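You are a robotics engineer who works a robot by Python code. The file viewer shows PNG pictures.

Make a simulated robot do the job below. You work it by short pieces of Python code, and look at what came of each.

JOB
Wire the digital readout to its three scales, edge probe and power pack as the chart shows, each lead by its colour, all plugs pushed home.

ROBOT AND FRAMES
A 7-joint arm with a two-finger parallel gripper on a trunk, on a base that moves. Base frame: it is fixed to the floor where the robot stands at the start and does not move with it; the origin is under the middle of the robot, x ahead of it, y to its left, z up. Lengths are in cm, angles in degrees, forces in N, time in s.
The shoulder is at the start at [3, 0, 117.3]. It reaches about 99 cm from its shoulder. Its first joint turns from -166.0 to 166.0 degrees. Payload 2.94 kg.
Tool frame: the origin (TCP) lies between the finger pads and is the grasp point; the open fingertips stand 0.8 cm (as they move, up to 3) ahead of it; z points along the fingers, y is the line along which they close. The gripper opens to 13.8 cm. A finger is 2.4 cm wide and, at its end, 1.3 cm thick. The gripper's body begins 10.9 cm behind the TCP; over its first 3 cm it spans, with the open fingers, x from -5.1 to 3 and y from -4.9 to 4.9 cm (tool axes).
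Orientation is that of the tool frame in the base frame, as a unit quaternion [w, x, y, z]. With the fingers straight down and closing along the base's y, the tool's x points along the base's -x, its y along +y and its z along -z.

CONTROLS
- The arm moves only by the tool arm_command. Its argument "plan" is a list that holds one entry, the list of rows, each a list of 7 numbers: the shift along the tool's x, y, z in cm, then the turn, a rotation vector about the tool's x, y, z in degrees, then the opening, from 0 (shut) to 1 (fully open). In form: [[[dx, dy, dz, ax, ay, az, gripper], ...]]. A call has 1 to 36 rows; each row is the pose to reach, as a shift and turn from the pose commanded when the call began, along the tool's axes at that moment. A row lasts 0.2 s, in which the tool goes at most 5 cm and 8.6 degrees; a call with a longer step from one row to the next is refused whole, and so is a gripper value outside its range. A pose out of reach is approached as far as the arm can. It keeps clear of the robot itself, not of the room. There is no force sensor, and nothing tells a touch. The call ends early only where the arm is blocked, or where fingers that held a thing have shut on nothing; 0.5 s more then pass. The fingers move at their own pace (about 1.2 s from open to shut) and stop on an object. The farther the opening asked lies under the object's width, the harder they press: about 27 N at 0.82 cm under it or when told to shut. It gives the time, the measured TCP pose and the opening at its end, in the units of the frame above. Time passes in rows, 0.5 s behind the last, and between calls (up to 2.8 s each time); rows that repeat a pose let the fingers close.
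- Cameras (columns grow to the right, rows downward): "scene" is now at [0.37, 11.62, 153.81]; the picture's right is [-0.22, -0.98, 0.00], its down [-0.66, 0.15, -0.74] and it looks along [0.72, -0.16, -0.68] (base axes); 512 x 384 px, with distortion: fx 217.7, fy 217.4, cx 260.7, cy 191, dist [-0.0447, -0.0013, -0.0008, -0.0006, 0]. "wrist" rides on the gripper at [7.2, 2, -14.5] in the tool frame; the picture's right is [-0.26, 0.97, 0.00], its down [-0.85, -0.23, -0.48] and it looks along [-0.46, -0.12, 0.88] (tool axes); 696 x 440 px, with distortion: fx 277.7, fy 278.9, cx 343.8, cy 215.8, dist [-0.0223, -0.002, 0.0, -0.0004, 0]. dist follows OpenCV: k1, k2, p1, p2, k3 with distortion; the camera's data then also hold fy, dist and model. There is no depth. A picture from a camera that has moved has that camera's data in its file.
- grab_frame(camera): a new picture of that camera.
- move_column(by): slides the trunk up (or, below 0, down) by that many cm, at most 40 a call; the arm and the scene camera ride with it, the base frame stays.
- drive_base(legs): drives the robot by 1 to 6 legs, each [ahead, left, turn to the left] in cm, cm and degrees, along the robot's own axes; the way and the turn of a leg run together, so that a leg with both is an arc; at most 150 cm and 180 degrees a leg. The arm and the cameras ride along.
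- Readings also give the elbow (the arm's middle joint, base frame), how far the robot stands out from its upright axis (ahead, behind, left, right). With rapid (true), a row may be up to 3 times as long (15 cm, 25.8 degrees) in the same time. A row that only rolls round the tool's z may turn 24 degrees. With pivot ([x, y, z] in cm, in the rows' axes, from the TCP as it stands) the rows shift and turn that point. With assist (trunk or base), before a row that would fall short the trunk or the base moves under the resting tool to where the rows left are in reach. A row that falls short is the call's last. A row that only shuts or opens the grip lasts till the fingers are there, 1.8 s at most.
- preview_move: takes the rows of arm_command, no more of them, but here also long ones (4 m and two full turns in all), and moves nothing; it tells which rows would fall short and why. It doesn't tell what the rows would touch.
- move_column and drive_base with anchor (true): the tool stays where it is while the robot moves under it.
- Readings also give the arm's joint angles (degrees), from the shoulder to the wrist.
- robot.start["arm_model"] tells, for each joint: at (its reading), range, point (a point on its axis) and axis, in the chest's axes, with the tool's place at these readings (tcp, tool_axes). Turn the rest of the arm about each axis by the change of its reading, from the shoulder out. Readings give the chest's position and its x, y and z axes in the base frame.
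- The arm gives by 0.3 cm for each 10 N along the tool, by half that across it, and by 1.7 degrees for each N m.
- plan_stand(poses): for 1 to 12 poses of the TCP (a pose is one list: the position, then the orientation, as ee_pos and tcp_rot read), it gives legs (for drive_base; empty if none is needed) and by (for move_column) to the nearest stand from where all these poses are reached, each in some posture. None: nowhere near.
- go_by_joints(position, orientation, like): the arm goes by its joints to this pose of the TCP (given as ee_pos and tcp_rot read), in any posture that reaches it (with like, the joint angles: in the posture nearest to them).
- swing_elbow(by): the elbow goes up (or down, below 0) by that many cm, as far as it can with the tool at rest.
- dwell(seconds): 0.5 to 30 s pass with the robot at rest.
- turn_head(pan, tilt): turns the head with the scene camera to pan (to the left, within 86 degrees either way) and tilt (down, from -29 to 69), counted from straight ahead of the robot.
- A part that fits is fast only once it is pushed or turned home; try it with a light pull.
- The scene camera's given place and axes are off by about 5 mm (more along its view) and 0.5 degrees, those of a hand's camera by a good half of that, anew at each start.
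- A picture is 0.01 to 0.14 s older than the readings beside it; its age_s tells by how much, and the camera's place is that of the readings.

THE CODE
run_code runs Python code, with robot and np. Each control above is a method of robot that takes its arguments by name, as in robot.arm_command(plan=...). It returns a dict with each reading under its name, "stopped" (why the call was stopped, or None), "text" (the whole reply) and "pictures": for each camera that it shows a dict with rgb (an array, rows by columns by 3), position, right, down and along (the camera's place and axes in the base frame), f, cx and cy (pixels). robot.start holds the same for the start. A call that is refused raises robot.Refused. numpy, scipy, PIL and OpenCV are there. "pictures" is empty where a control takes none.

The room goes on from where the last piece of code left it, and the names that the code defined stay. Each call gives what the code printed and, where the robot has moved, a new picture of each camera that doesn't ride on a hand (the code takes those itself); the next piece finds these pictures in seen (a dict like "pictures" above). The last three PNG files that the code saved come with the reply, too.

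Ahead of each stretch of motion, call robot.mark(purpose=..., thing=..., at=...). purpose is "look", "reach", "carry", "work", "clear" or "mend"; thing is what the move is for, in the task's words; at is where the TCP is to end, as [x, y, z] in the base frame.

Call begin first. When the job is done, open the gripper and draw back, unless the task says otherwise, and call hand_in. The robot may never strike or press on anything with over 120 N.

Request:
begin()

```text
The code runs in /workdir/runs/start0.
time_s: 0.0
ee_pos: [34.34, -26.81, 132.28]
tcp_rot: [0.0, 0.0, 1.0, -0.001]
gripper_width: 13.82
joint angles: [46.9, 5.4, 7.1, 79.3, -0.7, 95.3, -39.9]
elbow: [7.9, -4.67, 152.74]
trunk travel left (down, up): [-39.3, 6.0]
robot x, y, heading: [-0.17, 0.26, -0.1]
stands out: [39.5, 28.3, 28.3, 36.1]
chest position: [-0.04, 0.02, 117.26]
chest axes: [[1.0, 0.0, 0.0], [0.0, 1.0, 0.0], [0.0, 0.0, 1.0]]
head pan, tilt: [-12.6, 42.6]
at 0 s; pictures: scene
```

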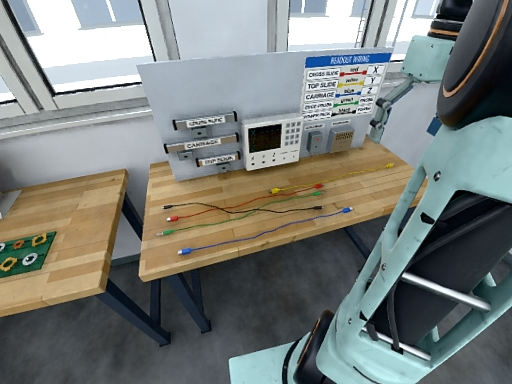

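```python
import numpy as np, cv2
from PIL import Image
s=robot.start
for k,v in s.items():
    if k!='pictures': print(k, v)
for c,p in s['pictures'].items():
    print(c,{k:v for k,v in p.items() if k!='rgb'})
p=s['pictures']['scene']
Image.fromarray(p['rgb'][30:290,120:440]).resize((1280,1040),Image.BICUBIC).save('a.png')
w=robot.grab_frame(camera='wrist')
print(w['text'])
Image.fromarray(w['pictures']['wrist']['rgb']).resize((1392,880),Image.BICUBIC).save('w.png')
print({k:v for k,v in w['pictures']['wrist'].items() if k!='rgb'})
```

```text
stopped None
text time_s: 0.0
ee_pos: [34.34, -26.81, 132.28]
tcp_rot: [0.0, 0.0, 1.0, -0.001]
gripper_width: 13.82
joint angles: [46.9, 5.4, 7.1, 79.3, -0.7, 95.3, -39.9]
elbow: [7.9, -4.67, 152.74]
trunk travel left (down, up): [-39.3, 6.0]
robot x, y, heading: [-0.17, 0.26, -0.1]
stands out: [39.5, 28.3, 28.3, 36.1]
chest position: [-0.04, 0.02, 117.26]
chest axes: [[1.0, 0.0, 0.0], [0.0, 1.0, 0.0], [0.0, 0.0, 1.0]]
head pan, tilt: [-12.6, 42.6]
time_s 0.0
ee_pos [34.34, -26.81, 132.28]
tcp_rot [0.0, 0.0, 1.0, -0.001]
gripper_width 13.82
joint angles [46.9, 5.4, 7.1, 79.3, -0.7, 95.3, -39.9]
elbow [7.9, -4.67, 152.74]
trunk travel left (down, up) [-39.3, 6.0]
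robot x, y, heading [-0.17, 0.26, -0.1]
stands out [39.5, 28.3, 28.3, 36.1]
chest position [-0.04, 0.02, 117.26]
chest axes [[1.0, 0.0, 0.0], [0.0, 1.0, 0.0], [0.0, 0.0, 1.0]]
head pan, tilt [-12.6, 42.6]
arm_model {'at': [46.87, 5.43, 7.07, 79.31, -0.67, 95.3, -39.9], 'range': [[-164.0, 164.0], [-84.0, 118.0], [-147.0, 147.0], [2.0, 147.0], [-164.0, 164.0], [-115.0, 115.0], [-172.0, 172.0]], 'point': [[3.0, 0.0, -14.0], [3.0, 0.0, 0.0], [3.7, -0.75, 10.75], [7.95, -4.67, 35.52], [16.24, -11.65, 39.96], [34.42, -26.85, 42.15], [34.42, -26.85, 35.15]], 'axis': [[0.0, 0.0, -1.0], [0.7298, 0.6836, 0.0], [0.0648, -0.0691, 0.9955], [0.6405, 0.7678, 0.0117], [0.7639, -0.6387, 0.0923], [0.6414, 0.7672, 0.0001], [0.0001, 0.0, -1.0]], 'slides': [False, False, False, False, False, False, False], 'tcp': [34.42, -26.85, 14.95], 'tool_axes': [[-1.0, 0.0, -0.0001], [0.0, 1.0, 0.0], [0.0001, 0.0, -1.0]]}
scene {'position': array([  0.37,  11.62, 153.81]), 'right': array([-0.2187, -0.9758,  0.    ]), 'down': array([-0.6609,  0.1481, -0.7357]), 'along': array([ 0.7179, -0.1609, -0.6773]), 'f': 217.7, 'cx': 260.7, 'cy': 191.0, 'fy': 217.4, 'dist': array([-0.0447, -0.0013, -0.0008, -0.0006,  0.    ]), 'model': 'radial', 'age_s': 0.031}
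wrist {'position': array([ 27.2 , -24.97, 146.89]), 'right': array([2.610e-01, 9.654e-01, 4.000e-04]), 'down': array([ 0.8495, -0.2299,  0.4748]), 'along': array([ 0.4584, -0.1236, -0.8801]), 'f': 277.7, 'cx': 343.8, 'cy': 215.8, 'fy': 278.9, 'dist': array([-0.0223, -0.002 ,  0.    , -0.0004,  0.    ]), 'model': 'radial', 'age_s': 0.023}
taken
{'position': array([ 27.2 , -24.97, 146.89]), 'right': array([2.610e-01, 9.654e-01, 4.000e-04]), 'down': array([ 0.8495, -0.2299,  0.4748]), 'along': array([ 0.4584, -0.1236, -0.8801]), 'f': 277.7, 'cx': 343.8, 'cy': 215.8, 'fy': 278.9, 'dist': array([-0.0223, -0.002 ,  0.    , -0.0004,  0.    ]), 'model': 'radial', 'age_s': 0.023}
at 0 s; pictures: a.png, w.png
```

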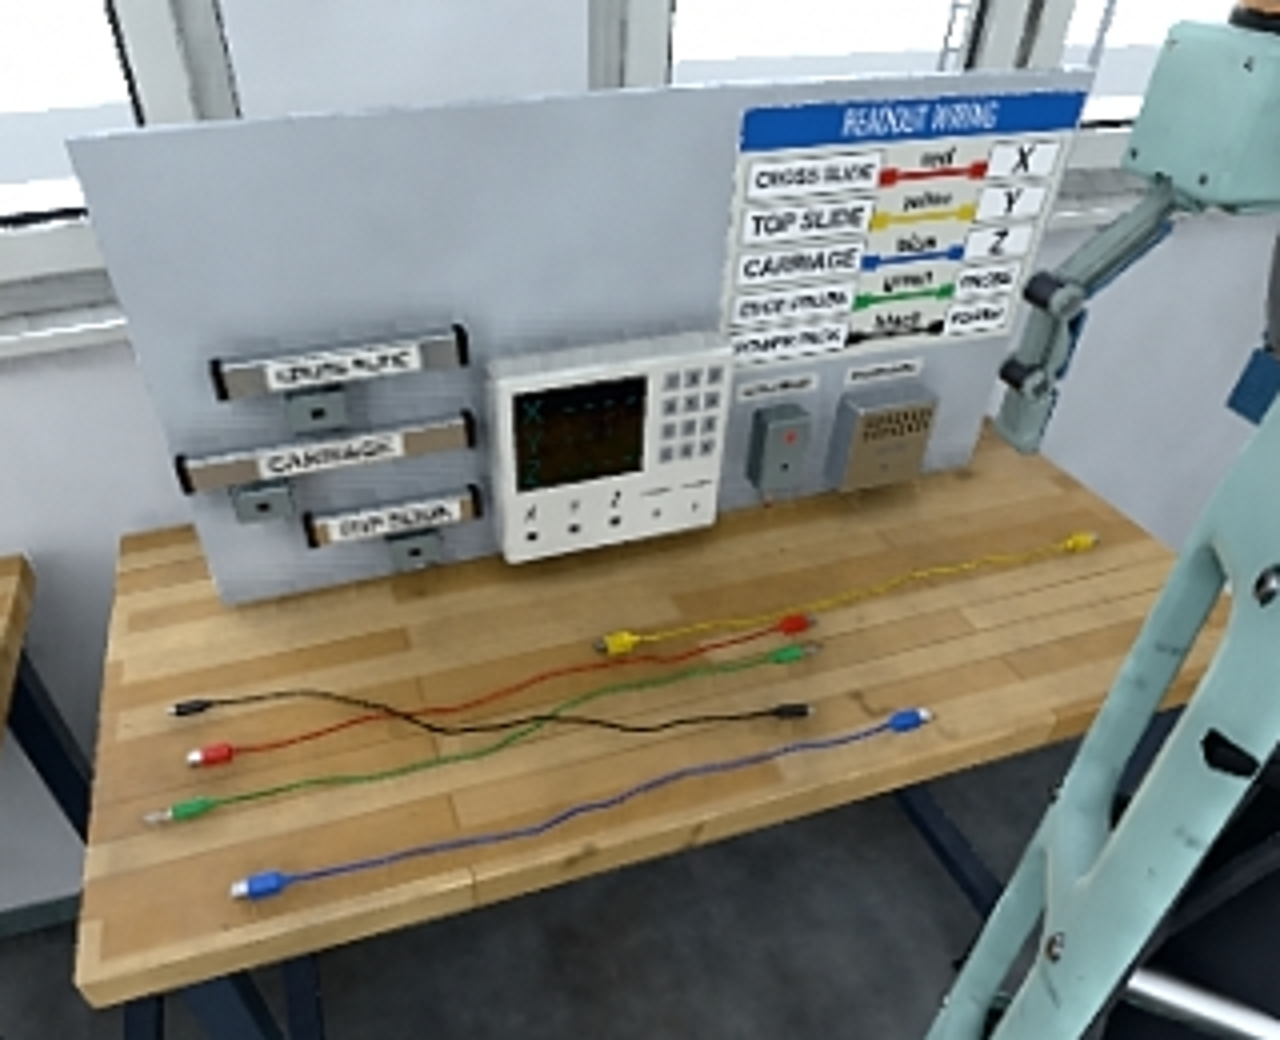

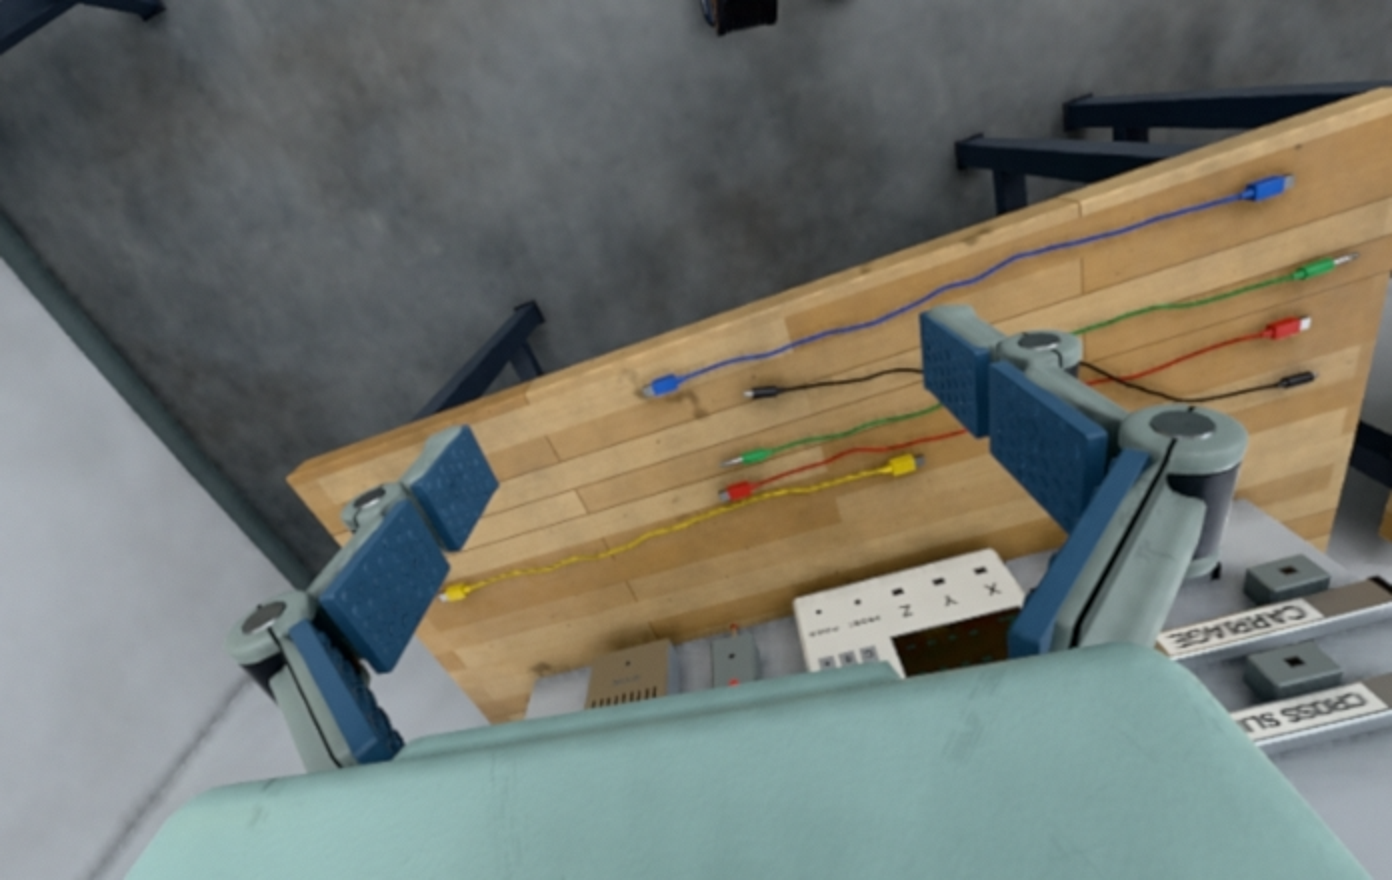

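```python
from scipy.spatial.transform import Rotation as Rot, Slerp
from scipy.optimize import least_squares
def KD(p): return np.array([[p['f'],0,p['cx']],[0,p['fy'],p['cy']],[0,0,1.]]), np.array(p['dist'],float)
def Rc(p):
    M=np.array([p['right'],p['down'],p['along']],float).T
    U,_,V=np.linalg.svd(M); return U@V
def ray(p,uv):
    K,D=KD(p)
    n=cv2.undistortPointsIter(np.array([[uv]],float),K,D,None,None,(cv2.TERM_CRITERIA_COUNT|cv2.TERM_CRITERIA_EPS,50,1e-10))[0,0]
    d=Rc(p)@np.array([n[0],n[1],1]); return np.array(p['position'],float), d/np.linalg.norm(d)
def proj(p,X):
    K,D=KD(p); X=np.atleast_2d(np.array(X,float))
    Y=(X-np.array(p['position']))@Rc(p)
    return cv2.projectPoints(Y,np.zeros(3),np.zeros(3),K,D)[0][:,0,:]
def tri(obs):
    A=np.zeros((3,3));b=np.zeros(3)
    for p,uv in obs:
        o,d=ray(p,uv);M=np.eye(3)-np.outer(d,d);A+=M;b+=M@o
    X=np.linalg.solve(A,b)
    r=least_squares(lambda X:np.concatenate([proj(p,X)[0]-uv for p,uv in obs]),X)
    return r.x, r.fun
def onplane(p,uv,axis,val):
    o,d=ray(p,uv); return o+d*(val-o[axis])/d[axis]
def crop(p,x0,y0,x1,y1,sc,name=None,step=10,pts=None,gamma=1.0):
    rgb=p['rgb'] if isinstance(p,dict) else p
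    x0=max(0,int(x0));y0=max(0,int(y0));x1=min(rgb.shape[1],int(x1));y1=min(rgb.shape[0],int(y1))
    im=cv2.resize(np.ascontiguousarray(rgb[y0:y1,x0:x1]),None,fx=sc,fy=sc,interpolation=cv2.INTER_CUBIC)
    if gamma!=1: im=(255*(im/255.)**gamma).astype(np.uint8)
    if step:
        for x in range((x0//step+1)*step,x1,step):
            X=int((x-x0+.5)*sc); cv2.line(im,(X,0),(X,8),(255,0,255),1); cv2.putText(im,str(x),(X-12,20),0,0.4,(255,0,255),1)
        for y in range((y0//step+1)*step,y1,step):
            Y=int((y-y0+.5)*sc); cv2.line(im,(0,Y),(8,Y),(255,0,255),1); cv2.putText(im,str(y),(10,Y+4),0,0.4,(255,0,255),1)
            for x in range((x0//step+1)*step,x1,step):
                cv2.circle(im,(int((x-x0+.5)*sc),Y),1,(255,0,255),-1)
    if pts is not None:
        for u,v in pts:
            cv2.drawMarker(im,(int(round((u-x0+.5)*sc-.5)),int(round((v-y0+.5)*sc-.5))),(0,255,255),cv2.MARKER_CROSS,7,1)
    if name: Image.fromarray(im).save(name)
    return im
np.set_printoptions(precision=2,suppress=True,linewidth=160)
S0=s['pictures']['scene']; W0=w['pictures']['wrist']
crop(S0,150,100,270,180,10,'a.png')
crop(S0,240,110,360,190,10,'b.png')
crop(W0,280,250,696,380,3,'c.png',step=20)
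def sc(x,y): return (120+(x+.5)/4-.5,30+(y+.5)/4-.5)
def wc(x,y): return ((x+.5)/2-.5,(y+.5)/2-.5)
P={'blueL':((265,885),(1268,188)),'blueR':((906,720),(664,386)),'greenL':((192,809),(1318,268)),'greenR':((789,655),(755,457)),'redL':((215,755),(1285,328)),'redR':((793,624),(738,491)),
'blkL':((190,708),(1297,380)),'blkR':((792,711),(764,392)),'yelL':((620,642),(903,465)),'yelR':((1080,543),(455,593)),
'X':((532,537),(980,570)),'Y':((574,528),(938,581)),'Z':((615,521),(897,592)),'PROBE':((657,513),(857,602)),'POWER':((696,506),(818,612)),
'edge':((785,467),(731,656)),'pack':((885,467),(627,663)),'cross':((318,414),(1294,661)),'carr':((264,507),(1289,570))}
for k,(a,b) in P.items():
    print(k,*tri([(S0,sc(*a)),(W0,wc(*b))]))
```

```text
blueL [45.32 27.87 90.27] [-1.45 -2.26 -0.9  -1.18]
blueR [ 50.3  -34.11  90.14] [-1.11 -0.97 -0.63 -0.57]
greenL [54.74 34.51 90.54] [-1.29 -2.36 -0.81 -1.19]
greenR [ 61.54 -26.22  90.64] [-1.11 -1.35 -0.63 -0.73]
redL [61.09 32.89 90.15] [-0.97 -1.88 -0.6  -0.94]
redR [ 66.31 -29.2   89.96] [-0.43 -0.55 -0.25 -0.29]
blkL [68.19 35.84 90.09] [-0.86 -1.83 -0.54 -0.9 ]
blkR [ 53.92 -23.5   90.16] [-0.83 -0.9  -0.48 -0.5 ]
yelL [67.42 -9.3  90.49] [-0.66 -1.04 -0.38 -0.53]
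yelR [ 71.66 -69.87  91.17] [-0.84 -0.67 -0.46 -0.4 ]
X [81.78 -2.63 95.35] [-0.38 -0.83 -0.22 -0.39]
Y [82.2  -7.75 95.4 ] [-0.27 -0.56 -0.15 -0.27]
Z [ 82.77 -12.83  95.29] [-0.32 -0.65 -0.18 -0.31]
PROBE [ 82.7  -17.96  95.7 ] [-0.31 -0.61 -0.17 -0.29]
POWER [ 83.1  -22.98  95.7 ] [-0.31 -0.6  -0.17 -0.28]
edge [ 85.17 -34.97  98.21] [-0.19 -0.35 -0.1  -0.17]
pack [ 85.26 -49.14  96.23] [-0.06 -0.09 -0.03 -0.05]
cross [ 82.39  18.26 113.32] [-0.4  -1.53 -0.23 -0.6 ]
carr [ 81.47  25.52 104.21] [-0.56 -1.69 -0.33 -0.72]
at 0 s; pictures: a.png, b.png, c.png
```

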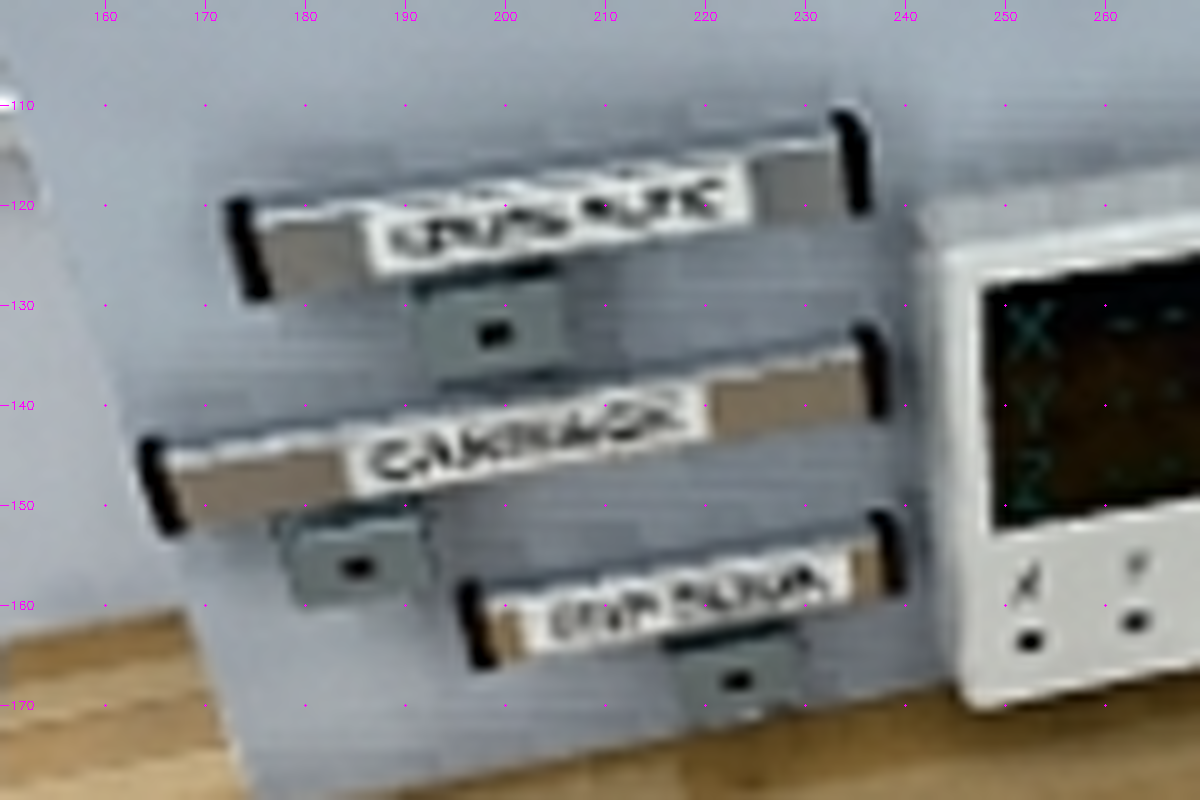

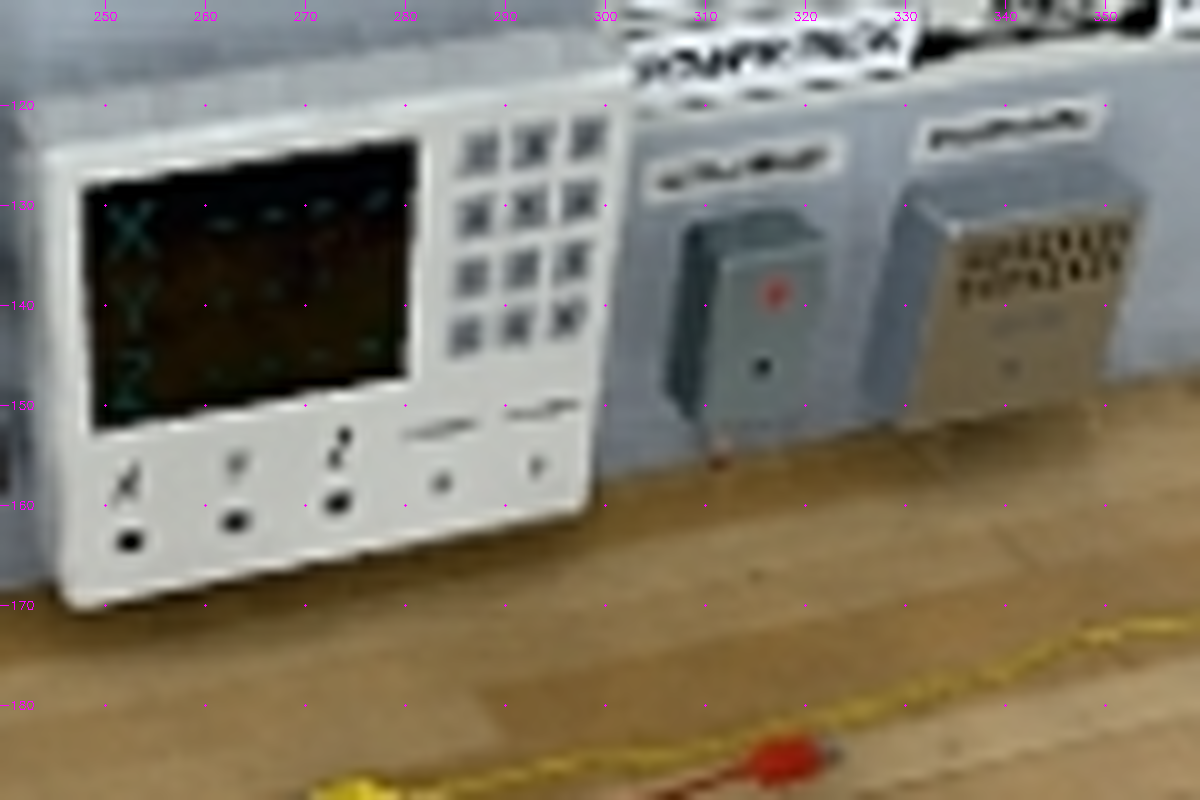

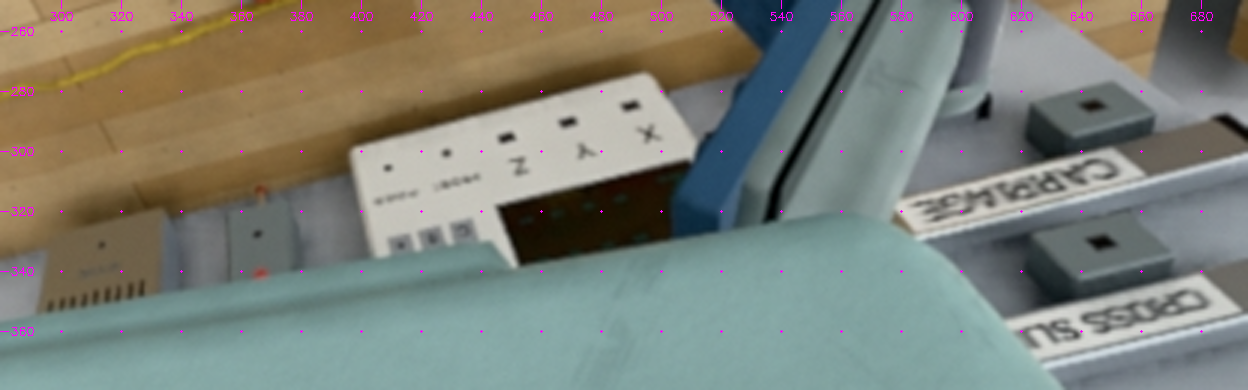

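```python
for n,uv in {'frontL':sc(77,980),'front mid':sc(470,870),'frontR':sc(1050,715),'backL':sc(121,537),'panelL':sc(227,604),'panelR':sc(972,466)}.items(): print(n,onplane(S0,uv,2,89.7))
for n,uv in {'fr':wc(288,478),'fm':wc(1080,215),'fl':wc(1390,102)}.items(): print(n,onplane(W0,uv,2,89.7))
for n,uv in {'footR':wc(530,305),'footL':wc(965,150),'foot2':wc(1072,112),'wheel':wc(740,30)}.items(): print(n,onplane(W0,uv,2,0))
print('top slide',onplane(S0,(223,167.3),0,82.8))
for n,uv in {'foot':(206,331),'foot2':(165,343)}.items(): print(n,onplane(S0,uv,2,0))
for z in (95,100,103): print('plate',onplane(S0,(229,358),2,z),onplane(S0,(295,342),2,z))
crop(S0,295,45,400,130,10,'a.png',step=0)
crop(S0,150,175,360,265,6,'b.png',step=20)
def toolR(yaw,pitch):
    # yaw: heading of the plug's tip; pitch: lean of fingers from vertical toward the tip
    R0=np.array([[-1,0,0],[0,1,0],[0,0,-1.]])
    return Rot.from_euler('z',yaw,degrees=True).as_matrix()@Rot.from_euler('y',-pitch,degrees=True).as_matrix()@R0
def quat(R):
    q=Rot.from_matrix(R).as_quat(); return [float(q[3]),float(q[0]),float(q[1]),float(q[2])]
def Rq(q): return Rot.from_quat([q[1],q[2],q[3],q[0]]).as_matrix()
print(toolR(0,25))
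poses=[[67,-10,93]+quat(toolR(90,25)),[72,-52,93]+quat(toolR(-90,25)),[68,35,93]+quat(toolR(90,25)),[45,27,93]+quat(toolR(90,25)),[50,-33,93]+quat(toolR(-90,25)),
[82.5,-49,98.5]+quat(toolR(3.5,25)),[79,25.5,106.5]+quat(toolR(3.5,25)),[80,18,115.5]+quat(toolR(3.5,25)),[80,10,97.5]+quat(toolR(3.5,25)),[66,-28,93]+quat(toolR(-90,25))]
print(robot.plan_stand(poses=poses)['text'])
```

```text
frontL [39.01 41.81 89.7 ]
front mid [42.49 10.4  89.7 ]
frontR [ 47.34 -49.42  89.7 ]
backL [100.59  47.04  89.7 ]
panelL [83.72 32.82 89.7 ]
panelR [ 92.45 -68.51  89.7 ]
fr [ 50.25 -82.54  89.7 ]
fm [43.78 10.39 89.7 ]
fl [40.53 39.08 89.7 ]
footR [ 55.4  -76.46   0.  ]
footL [47.5  38.03 -0.  ]
foot2 [45.58 62.91  0.  ]
wheel [10.78 -8.7   0.  ]
top slide [82.8  10.84 94.37]
foot [45.08 36.44  0.  ]
foot2 [43.4  61.19  0.  ]
plate [10.94 16.41 95.  ] [10.7   1.18 95.  ]
plate [ 10.04  16.01 100.  ] [  9.82   2.07 100.  ]
plate [  9.5   15.76 103.  ] [  9.29   2.6  103.  ]
[[-0.91  0.    0.42]
 [ 0.    1.    0.  ]
 [-0.42  0.   -0.91]]
legs: [[22.5, -7.5, 0.0]]
by: 0.0
at 0 s; pictures: scene, a.png, b.png
```

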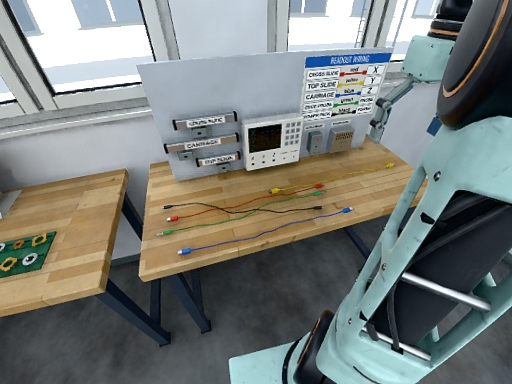

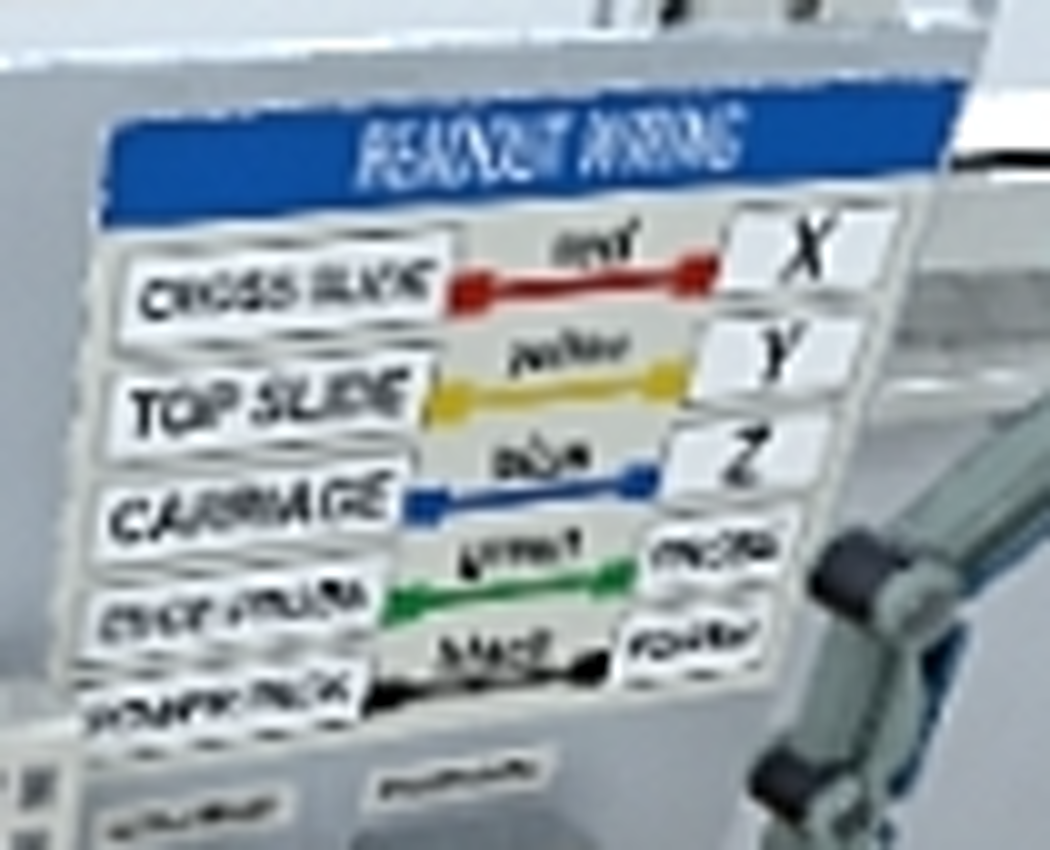

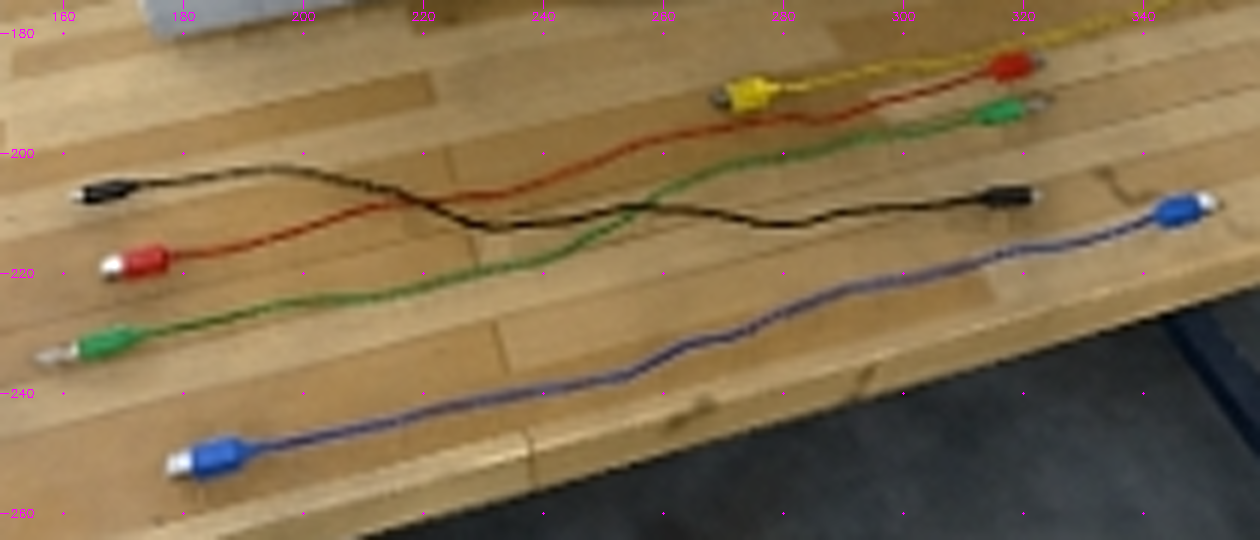

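```python
LOG=[]; FR=[]
state={}
def upd(r):
    global state
    state=r
    LOG.append({k:v for k,v in r.items() if k!='pictures'})
    print('t',r.get('time_s'),'pos',r.get('ee_pos'),'rot',r.get('tcp_rot'),'w',r.get('gripper_width'),'J',r.get('joint angles'),'STOP' if r.get('stopped') else '',r.get('stopped') or '')
    return r
def grab(tag=''):
    p=robot.grab_frame(camera='wrist')['pictures']['wrist']
    p['ee']=np.array(state['ee_pos']);p['R']=Rq(state['tcp_rot']);p['w']=state['gripper_width'];p['tag']=tag;p['id']=len(FR)
    FR.append(p); return p
robot.mark(purpose='reach',thing='yellow lead',at=[52.3,-38.8,132.3])
r=upd(robot.drive_base(legs=[[18,-12,0]]))
print(r['text'])
p=grab('stand')
crop(p,0,0,696,440,2,'w.png',step=50)
S1=robot.grab_frame(camera='scene')['pictures']['scene']
crop(S1,60,20,460,330,3,'s.png',step=20);
```

```text
t 1.9 pos [52.72, -38.66, 132.19] rot [0.0, 0.0, 1.0, -0.001] w 13.82 J [46.9, 5.4, 7.1, 79.3, -0.7, 95.3, -39.9]  
time_s: 1.9
ee_pos: [52.72, -38.66, 132.19]
tcp_rot: [0.0, 0.0, 1.0, -0.001]
gripper_width: 13.82
joint angles: [46.9, 5.4, 7.1, 79.3, -0.7, 95.3, -39.9]
elbow: [25.92, -16.63, 152.66]
trunk travel left (down, up): [-39.3, 6.0]
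robot x, y, heading: [17.78, -11.94, 0.1]
stands out: [39.5, 28.3, 28.3, 36.2]
chest position: [18.21, -11.88, 117.27]
chest axes: [[1.0, 0.0, -0.0002], [0.0, 1.0, 0.0002], [0.0002, -0.0002, 1.0]]
head pan, tilt: [-12.6, 42.6]
at 2 s; pictures: scene, w.png, s.png
```

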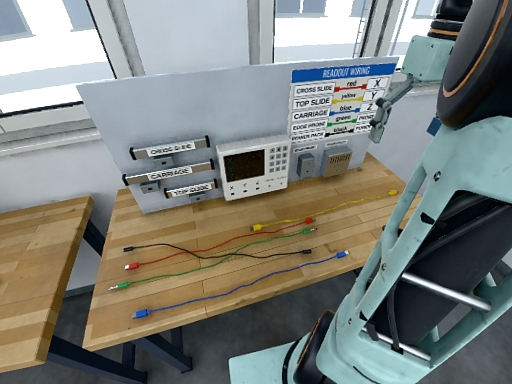

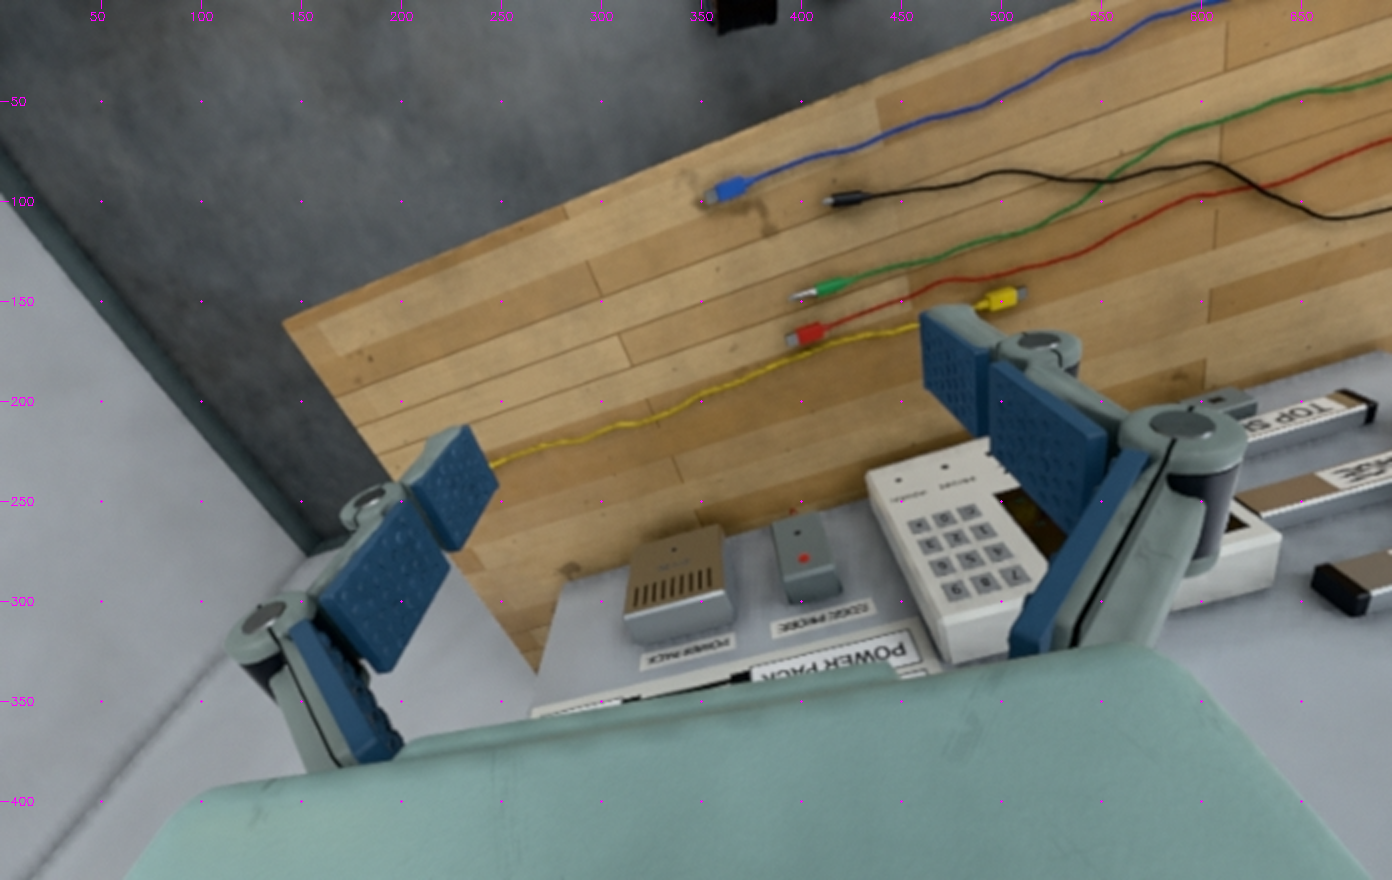

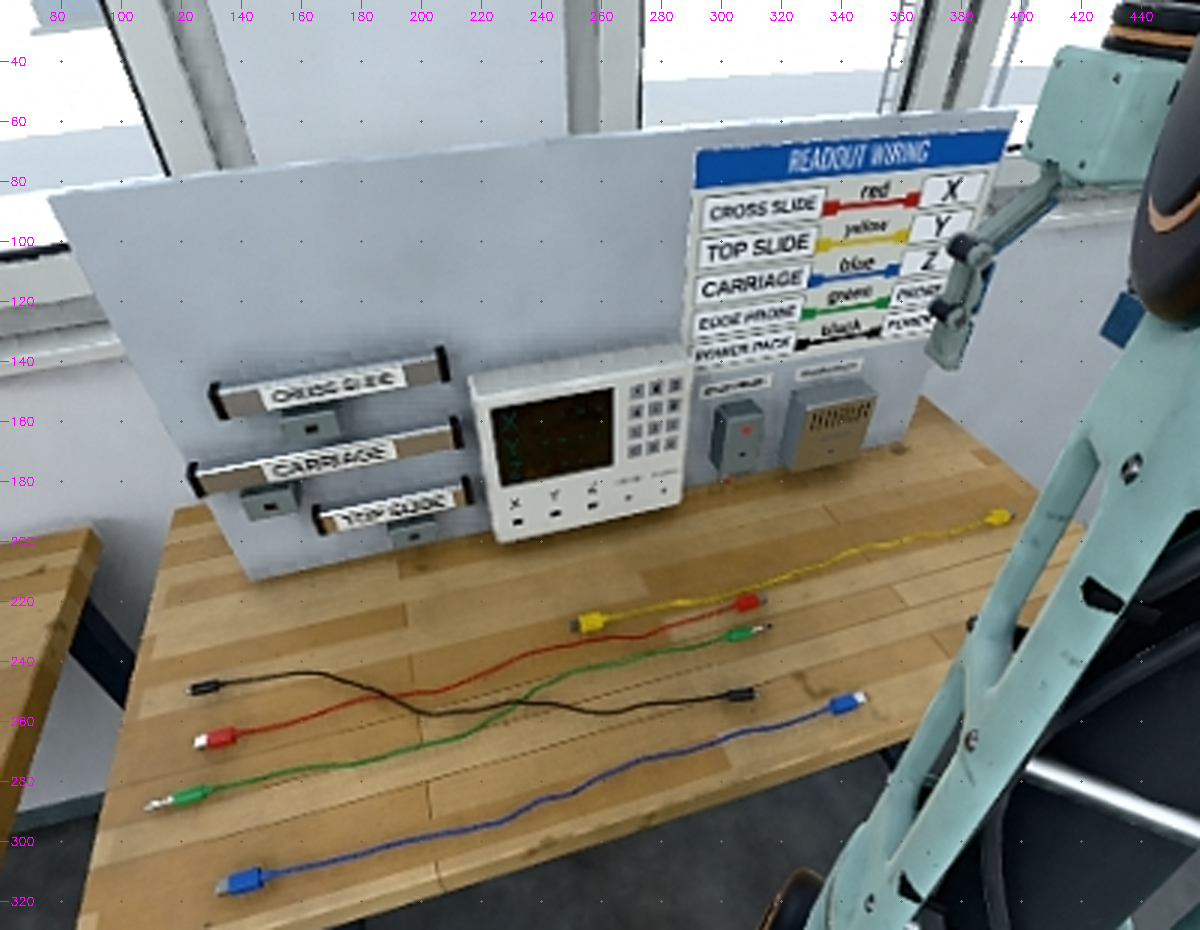

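```python
from scipy.interpolate import PchipInterpolator
CMD={'p':np.array([52.65,-38.70,132.22]),'R':toolR(0,0),'g':13.8}
def rows_from(poses,base=None):
    b=base or CMD; rows=[]
    for p_,R_,g_ in poses:
        d=b['R'].T@(np.array(p_)-b['p']); rv=Rot.from_matrix(b['R'].T@R_).as_rotvec(degrees=True)
        rows.append([float(round(x,4)) for x in (*d,*rv,min(1,max(0,g_/13.8)))])
    return rows
def path(wps,v=3.6,wv=7.5,nmin=2):
    # wps: list of (pos,R,opening cm); smooth path from the commanded pose
    W=[(CMD['p'],CMD['R'],CMD['g'])]
    for p_,R_,g_ in wps:
        W.append((np.array(p_,float),W[-1][1] if R_ is None else R_,W[-1][2] if g_ is None else g_))
    seg=[max(np.linalg.norm(b[0]-a[0])/v,np.degrees(Rot.from_matrix(a[1].T@b[1]).magnitude())/wv,1e-3) for a,b in zip(W,W[1:])]
    T=np.r_[0,np.cumsum(seg)]
    Pp=PchipInterpolator(T,np.array([x[0] for x in W])); Sl=Slerp(T,Rot.from_matrix([x[1] for x in W]))
    tt=np.linspace(0,T[-1],600); pp=Pp(tt); rr=Sl(tt)
    ds=np.maximum(np.linalg.norm(np.diff(pp,axis=0),axis=1)/v,np.degrees((rr[:-1].inv()*rr[1:]).magnitude())/wv)+1e-9
    S=np.r_[0,np.cumsum(ds)]
    n=nmin
    while True:
        wgt=np.array([min(1,(i+1)/2.5,(n-i)/3.0) for i in range(n)])
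        if wgt.sum()>=S[-1]: break
        n+=1
    ss=np.cumsum(wgt)/wgt.sum()*S[-1]; ts=np.clip(np.interp(ss,S,tt),0,T[-1])
    return [(Pp(t),Sl(t).as_matrix(),float(np.interp(t,T,[x[2] for x in W]))) for t in ts]
def run(poses,check=True):
    for i in range(0,len(poses),36):
        ch=poses[i:i+36]; rows=rows_from(ch)
        r=upd(robot.arm_command(plan=[rows]))
        if r['stopped']:
            print(r['text']); CMD.update(p=np.array(r['ee_pos']),R=Rq(r['tcp_rot'])); return r
        CMD.update(p=np.array(ch[-1][0],float),R=ch[-1][1],g=ch[-1][2])
    print('  meas-cmd',np.array(r['ee_pos'])-CMD['p'],Rot.from_matrix(Rq(r['tcp_rot'])@CMD['R'].T).as_rotvec(degrees=True))
    LOG[-1]['cmd']={k:np.copy(v) for k,v in CMD.items()}
    return r
def prev(poses):
    t=robot.preview_move(plan=[rows_from(poses[:36])])['text']; print(len(poses),t); return t
pl=path([([62,-22,108],toolR(20,25),5.0)])
prev(pl)
prev(path([([62,-22,108],toolR(20,25),5.0),([67.4,-12,99],toolR(90,25),4.0)]))
```

```text
11 every row is in reach
20 every row is in reach
at 2 s; pictures: scene
```

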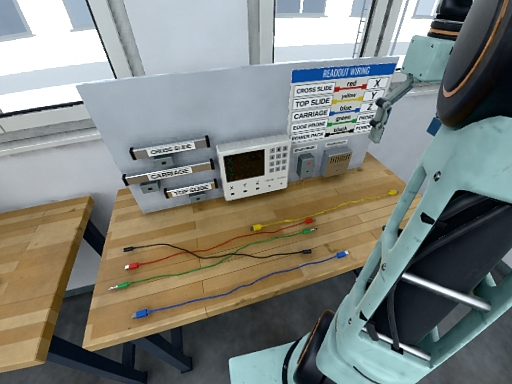

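```python
robot.mark(purpose='reach',thing='yellow lead, first plug',at=[67.4,-10.3,93])
r=run(pl)
p=grab('way1')
crop(p,0,0,696,440,2,'w.png',step=50);
```

```text
t 4.5 pos [61.91, -21.95, 108.11] rot [0.213, -0.17, 0.961, 0.037] w 5.0 J [37.1, 1.9, 12.3, 129.5, 30.9, 34.4, -68.5]  
  meas-cmd [-0.09  0.05  0.11] [-0.08 -0.01  0.05]
at 5 s; pictures: scene, w.png
```

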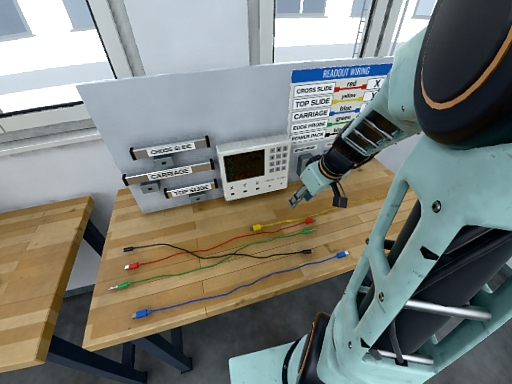

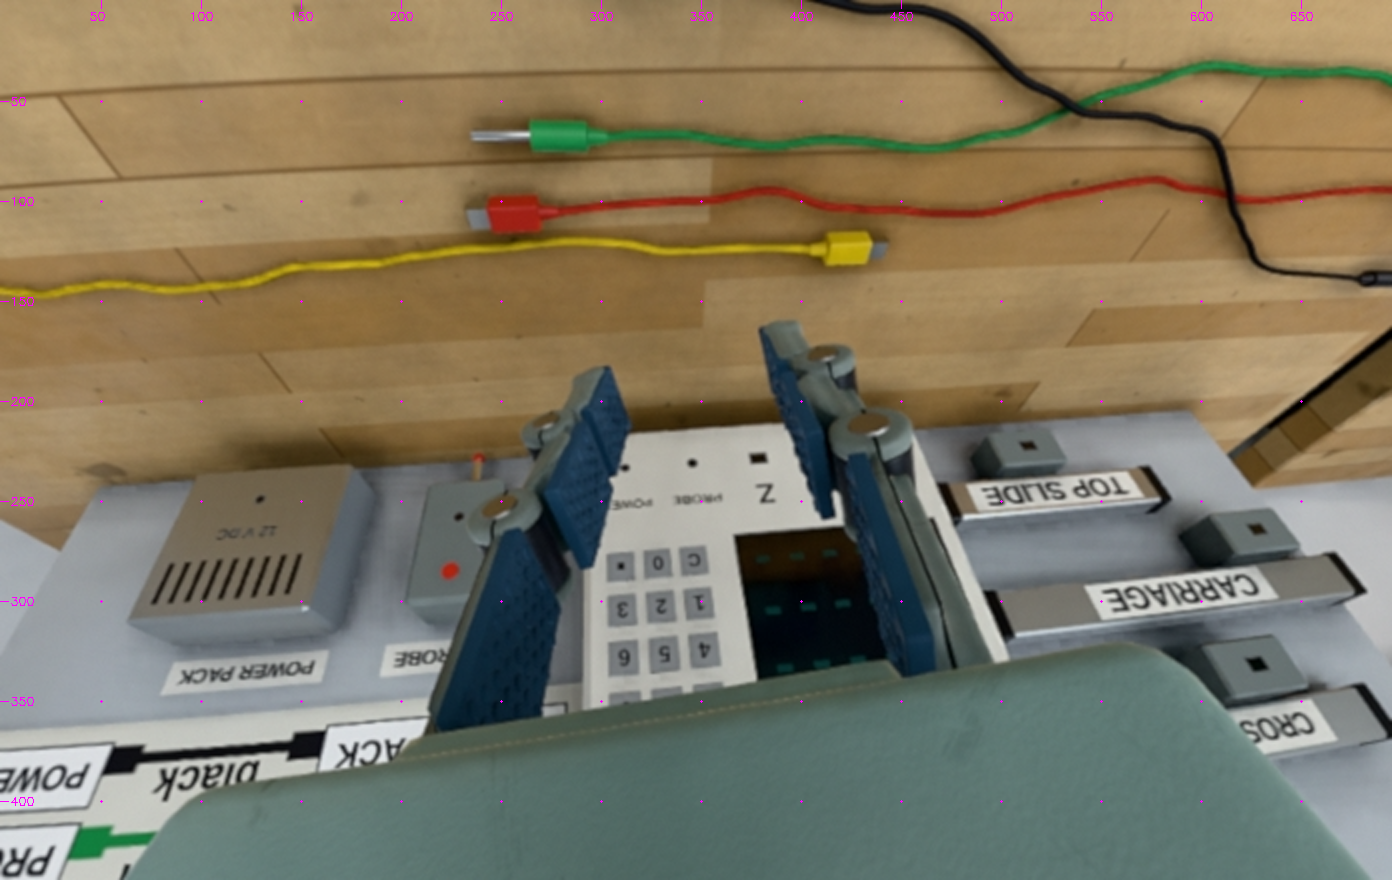

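```python
p=FR[-1]
a=crop(p,225,50,315,125,8); b=crop(p,385,90,475,165,8)
Image.fromarray(np.hstack([a,b])).save('a.png')
a=crop(p,305,205,395,255,8); b=crop(p,470,200,560,250,8); c=crop(p,580,245,670,295,8); d=crop(p,580,308,670,358,8)
Image.fromarray(np.vstack([np.hstack([a,b]),np.hstack([c,d])])).save('b.png')
crop(p,245,150,445,300,6,'c.png')
q=robot.grab_frame(camera='wrist')['pictures']['wrist']
print(np.std(q['rgb'].astype(float)-p['rgb']), q['position'],p['position'])
for f in FR: print(f['R'].T@(f['position']-f['ee']), (f['R'].T@Rc(f)).round(4).tolist())
```

```text
1.2340444532427741 [ 49.43 -24.4  118.11] [ 49.43 -24.4  118.11]
[  7.43   1.94 -14.56] [[-0.2608, -0.8491, -0.4594], [0.9654, -0.2305, -0.122], [-0.0023, -0.4753, 0.8798]]
[  7.16   1.96 -14.37] [[-0.2632, -0.8493, -0.4575], [0.9647, -0.2317, -0.1248], [0.0, -0.4743, 0.8804]]
at 5 s; pictures: a.png, b.png, c.png
```

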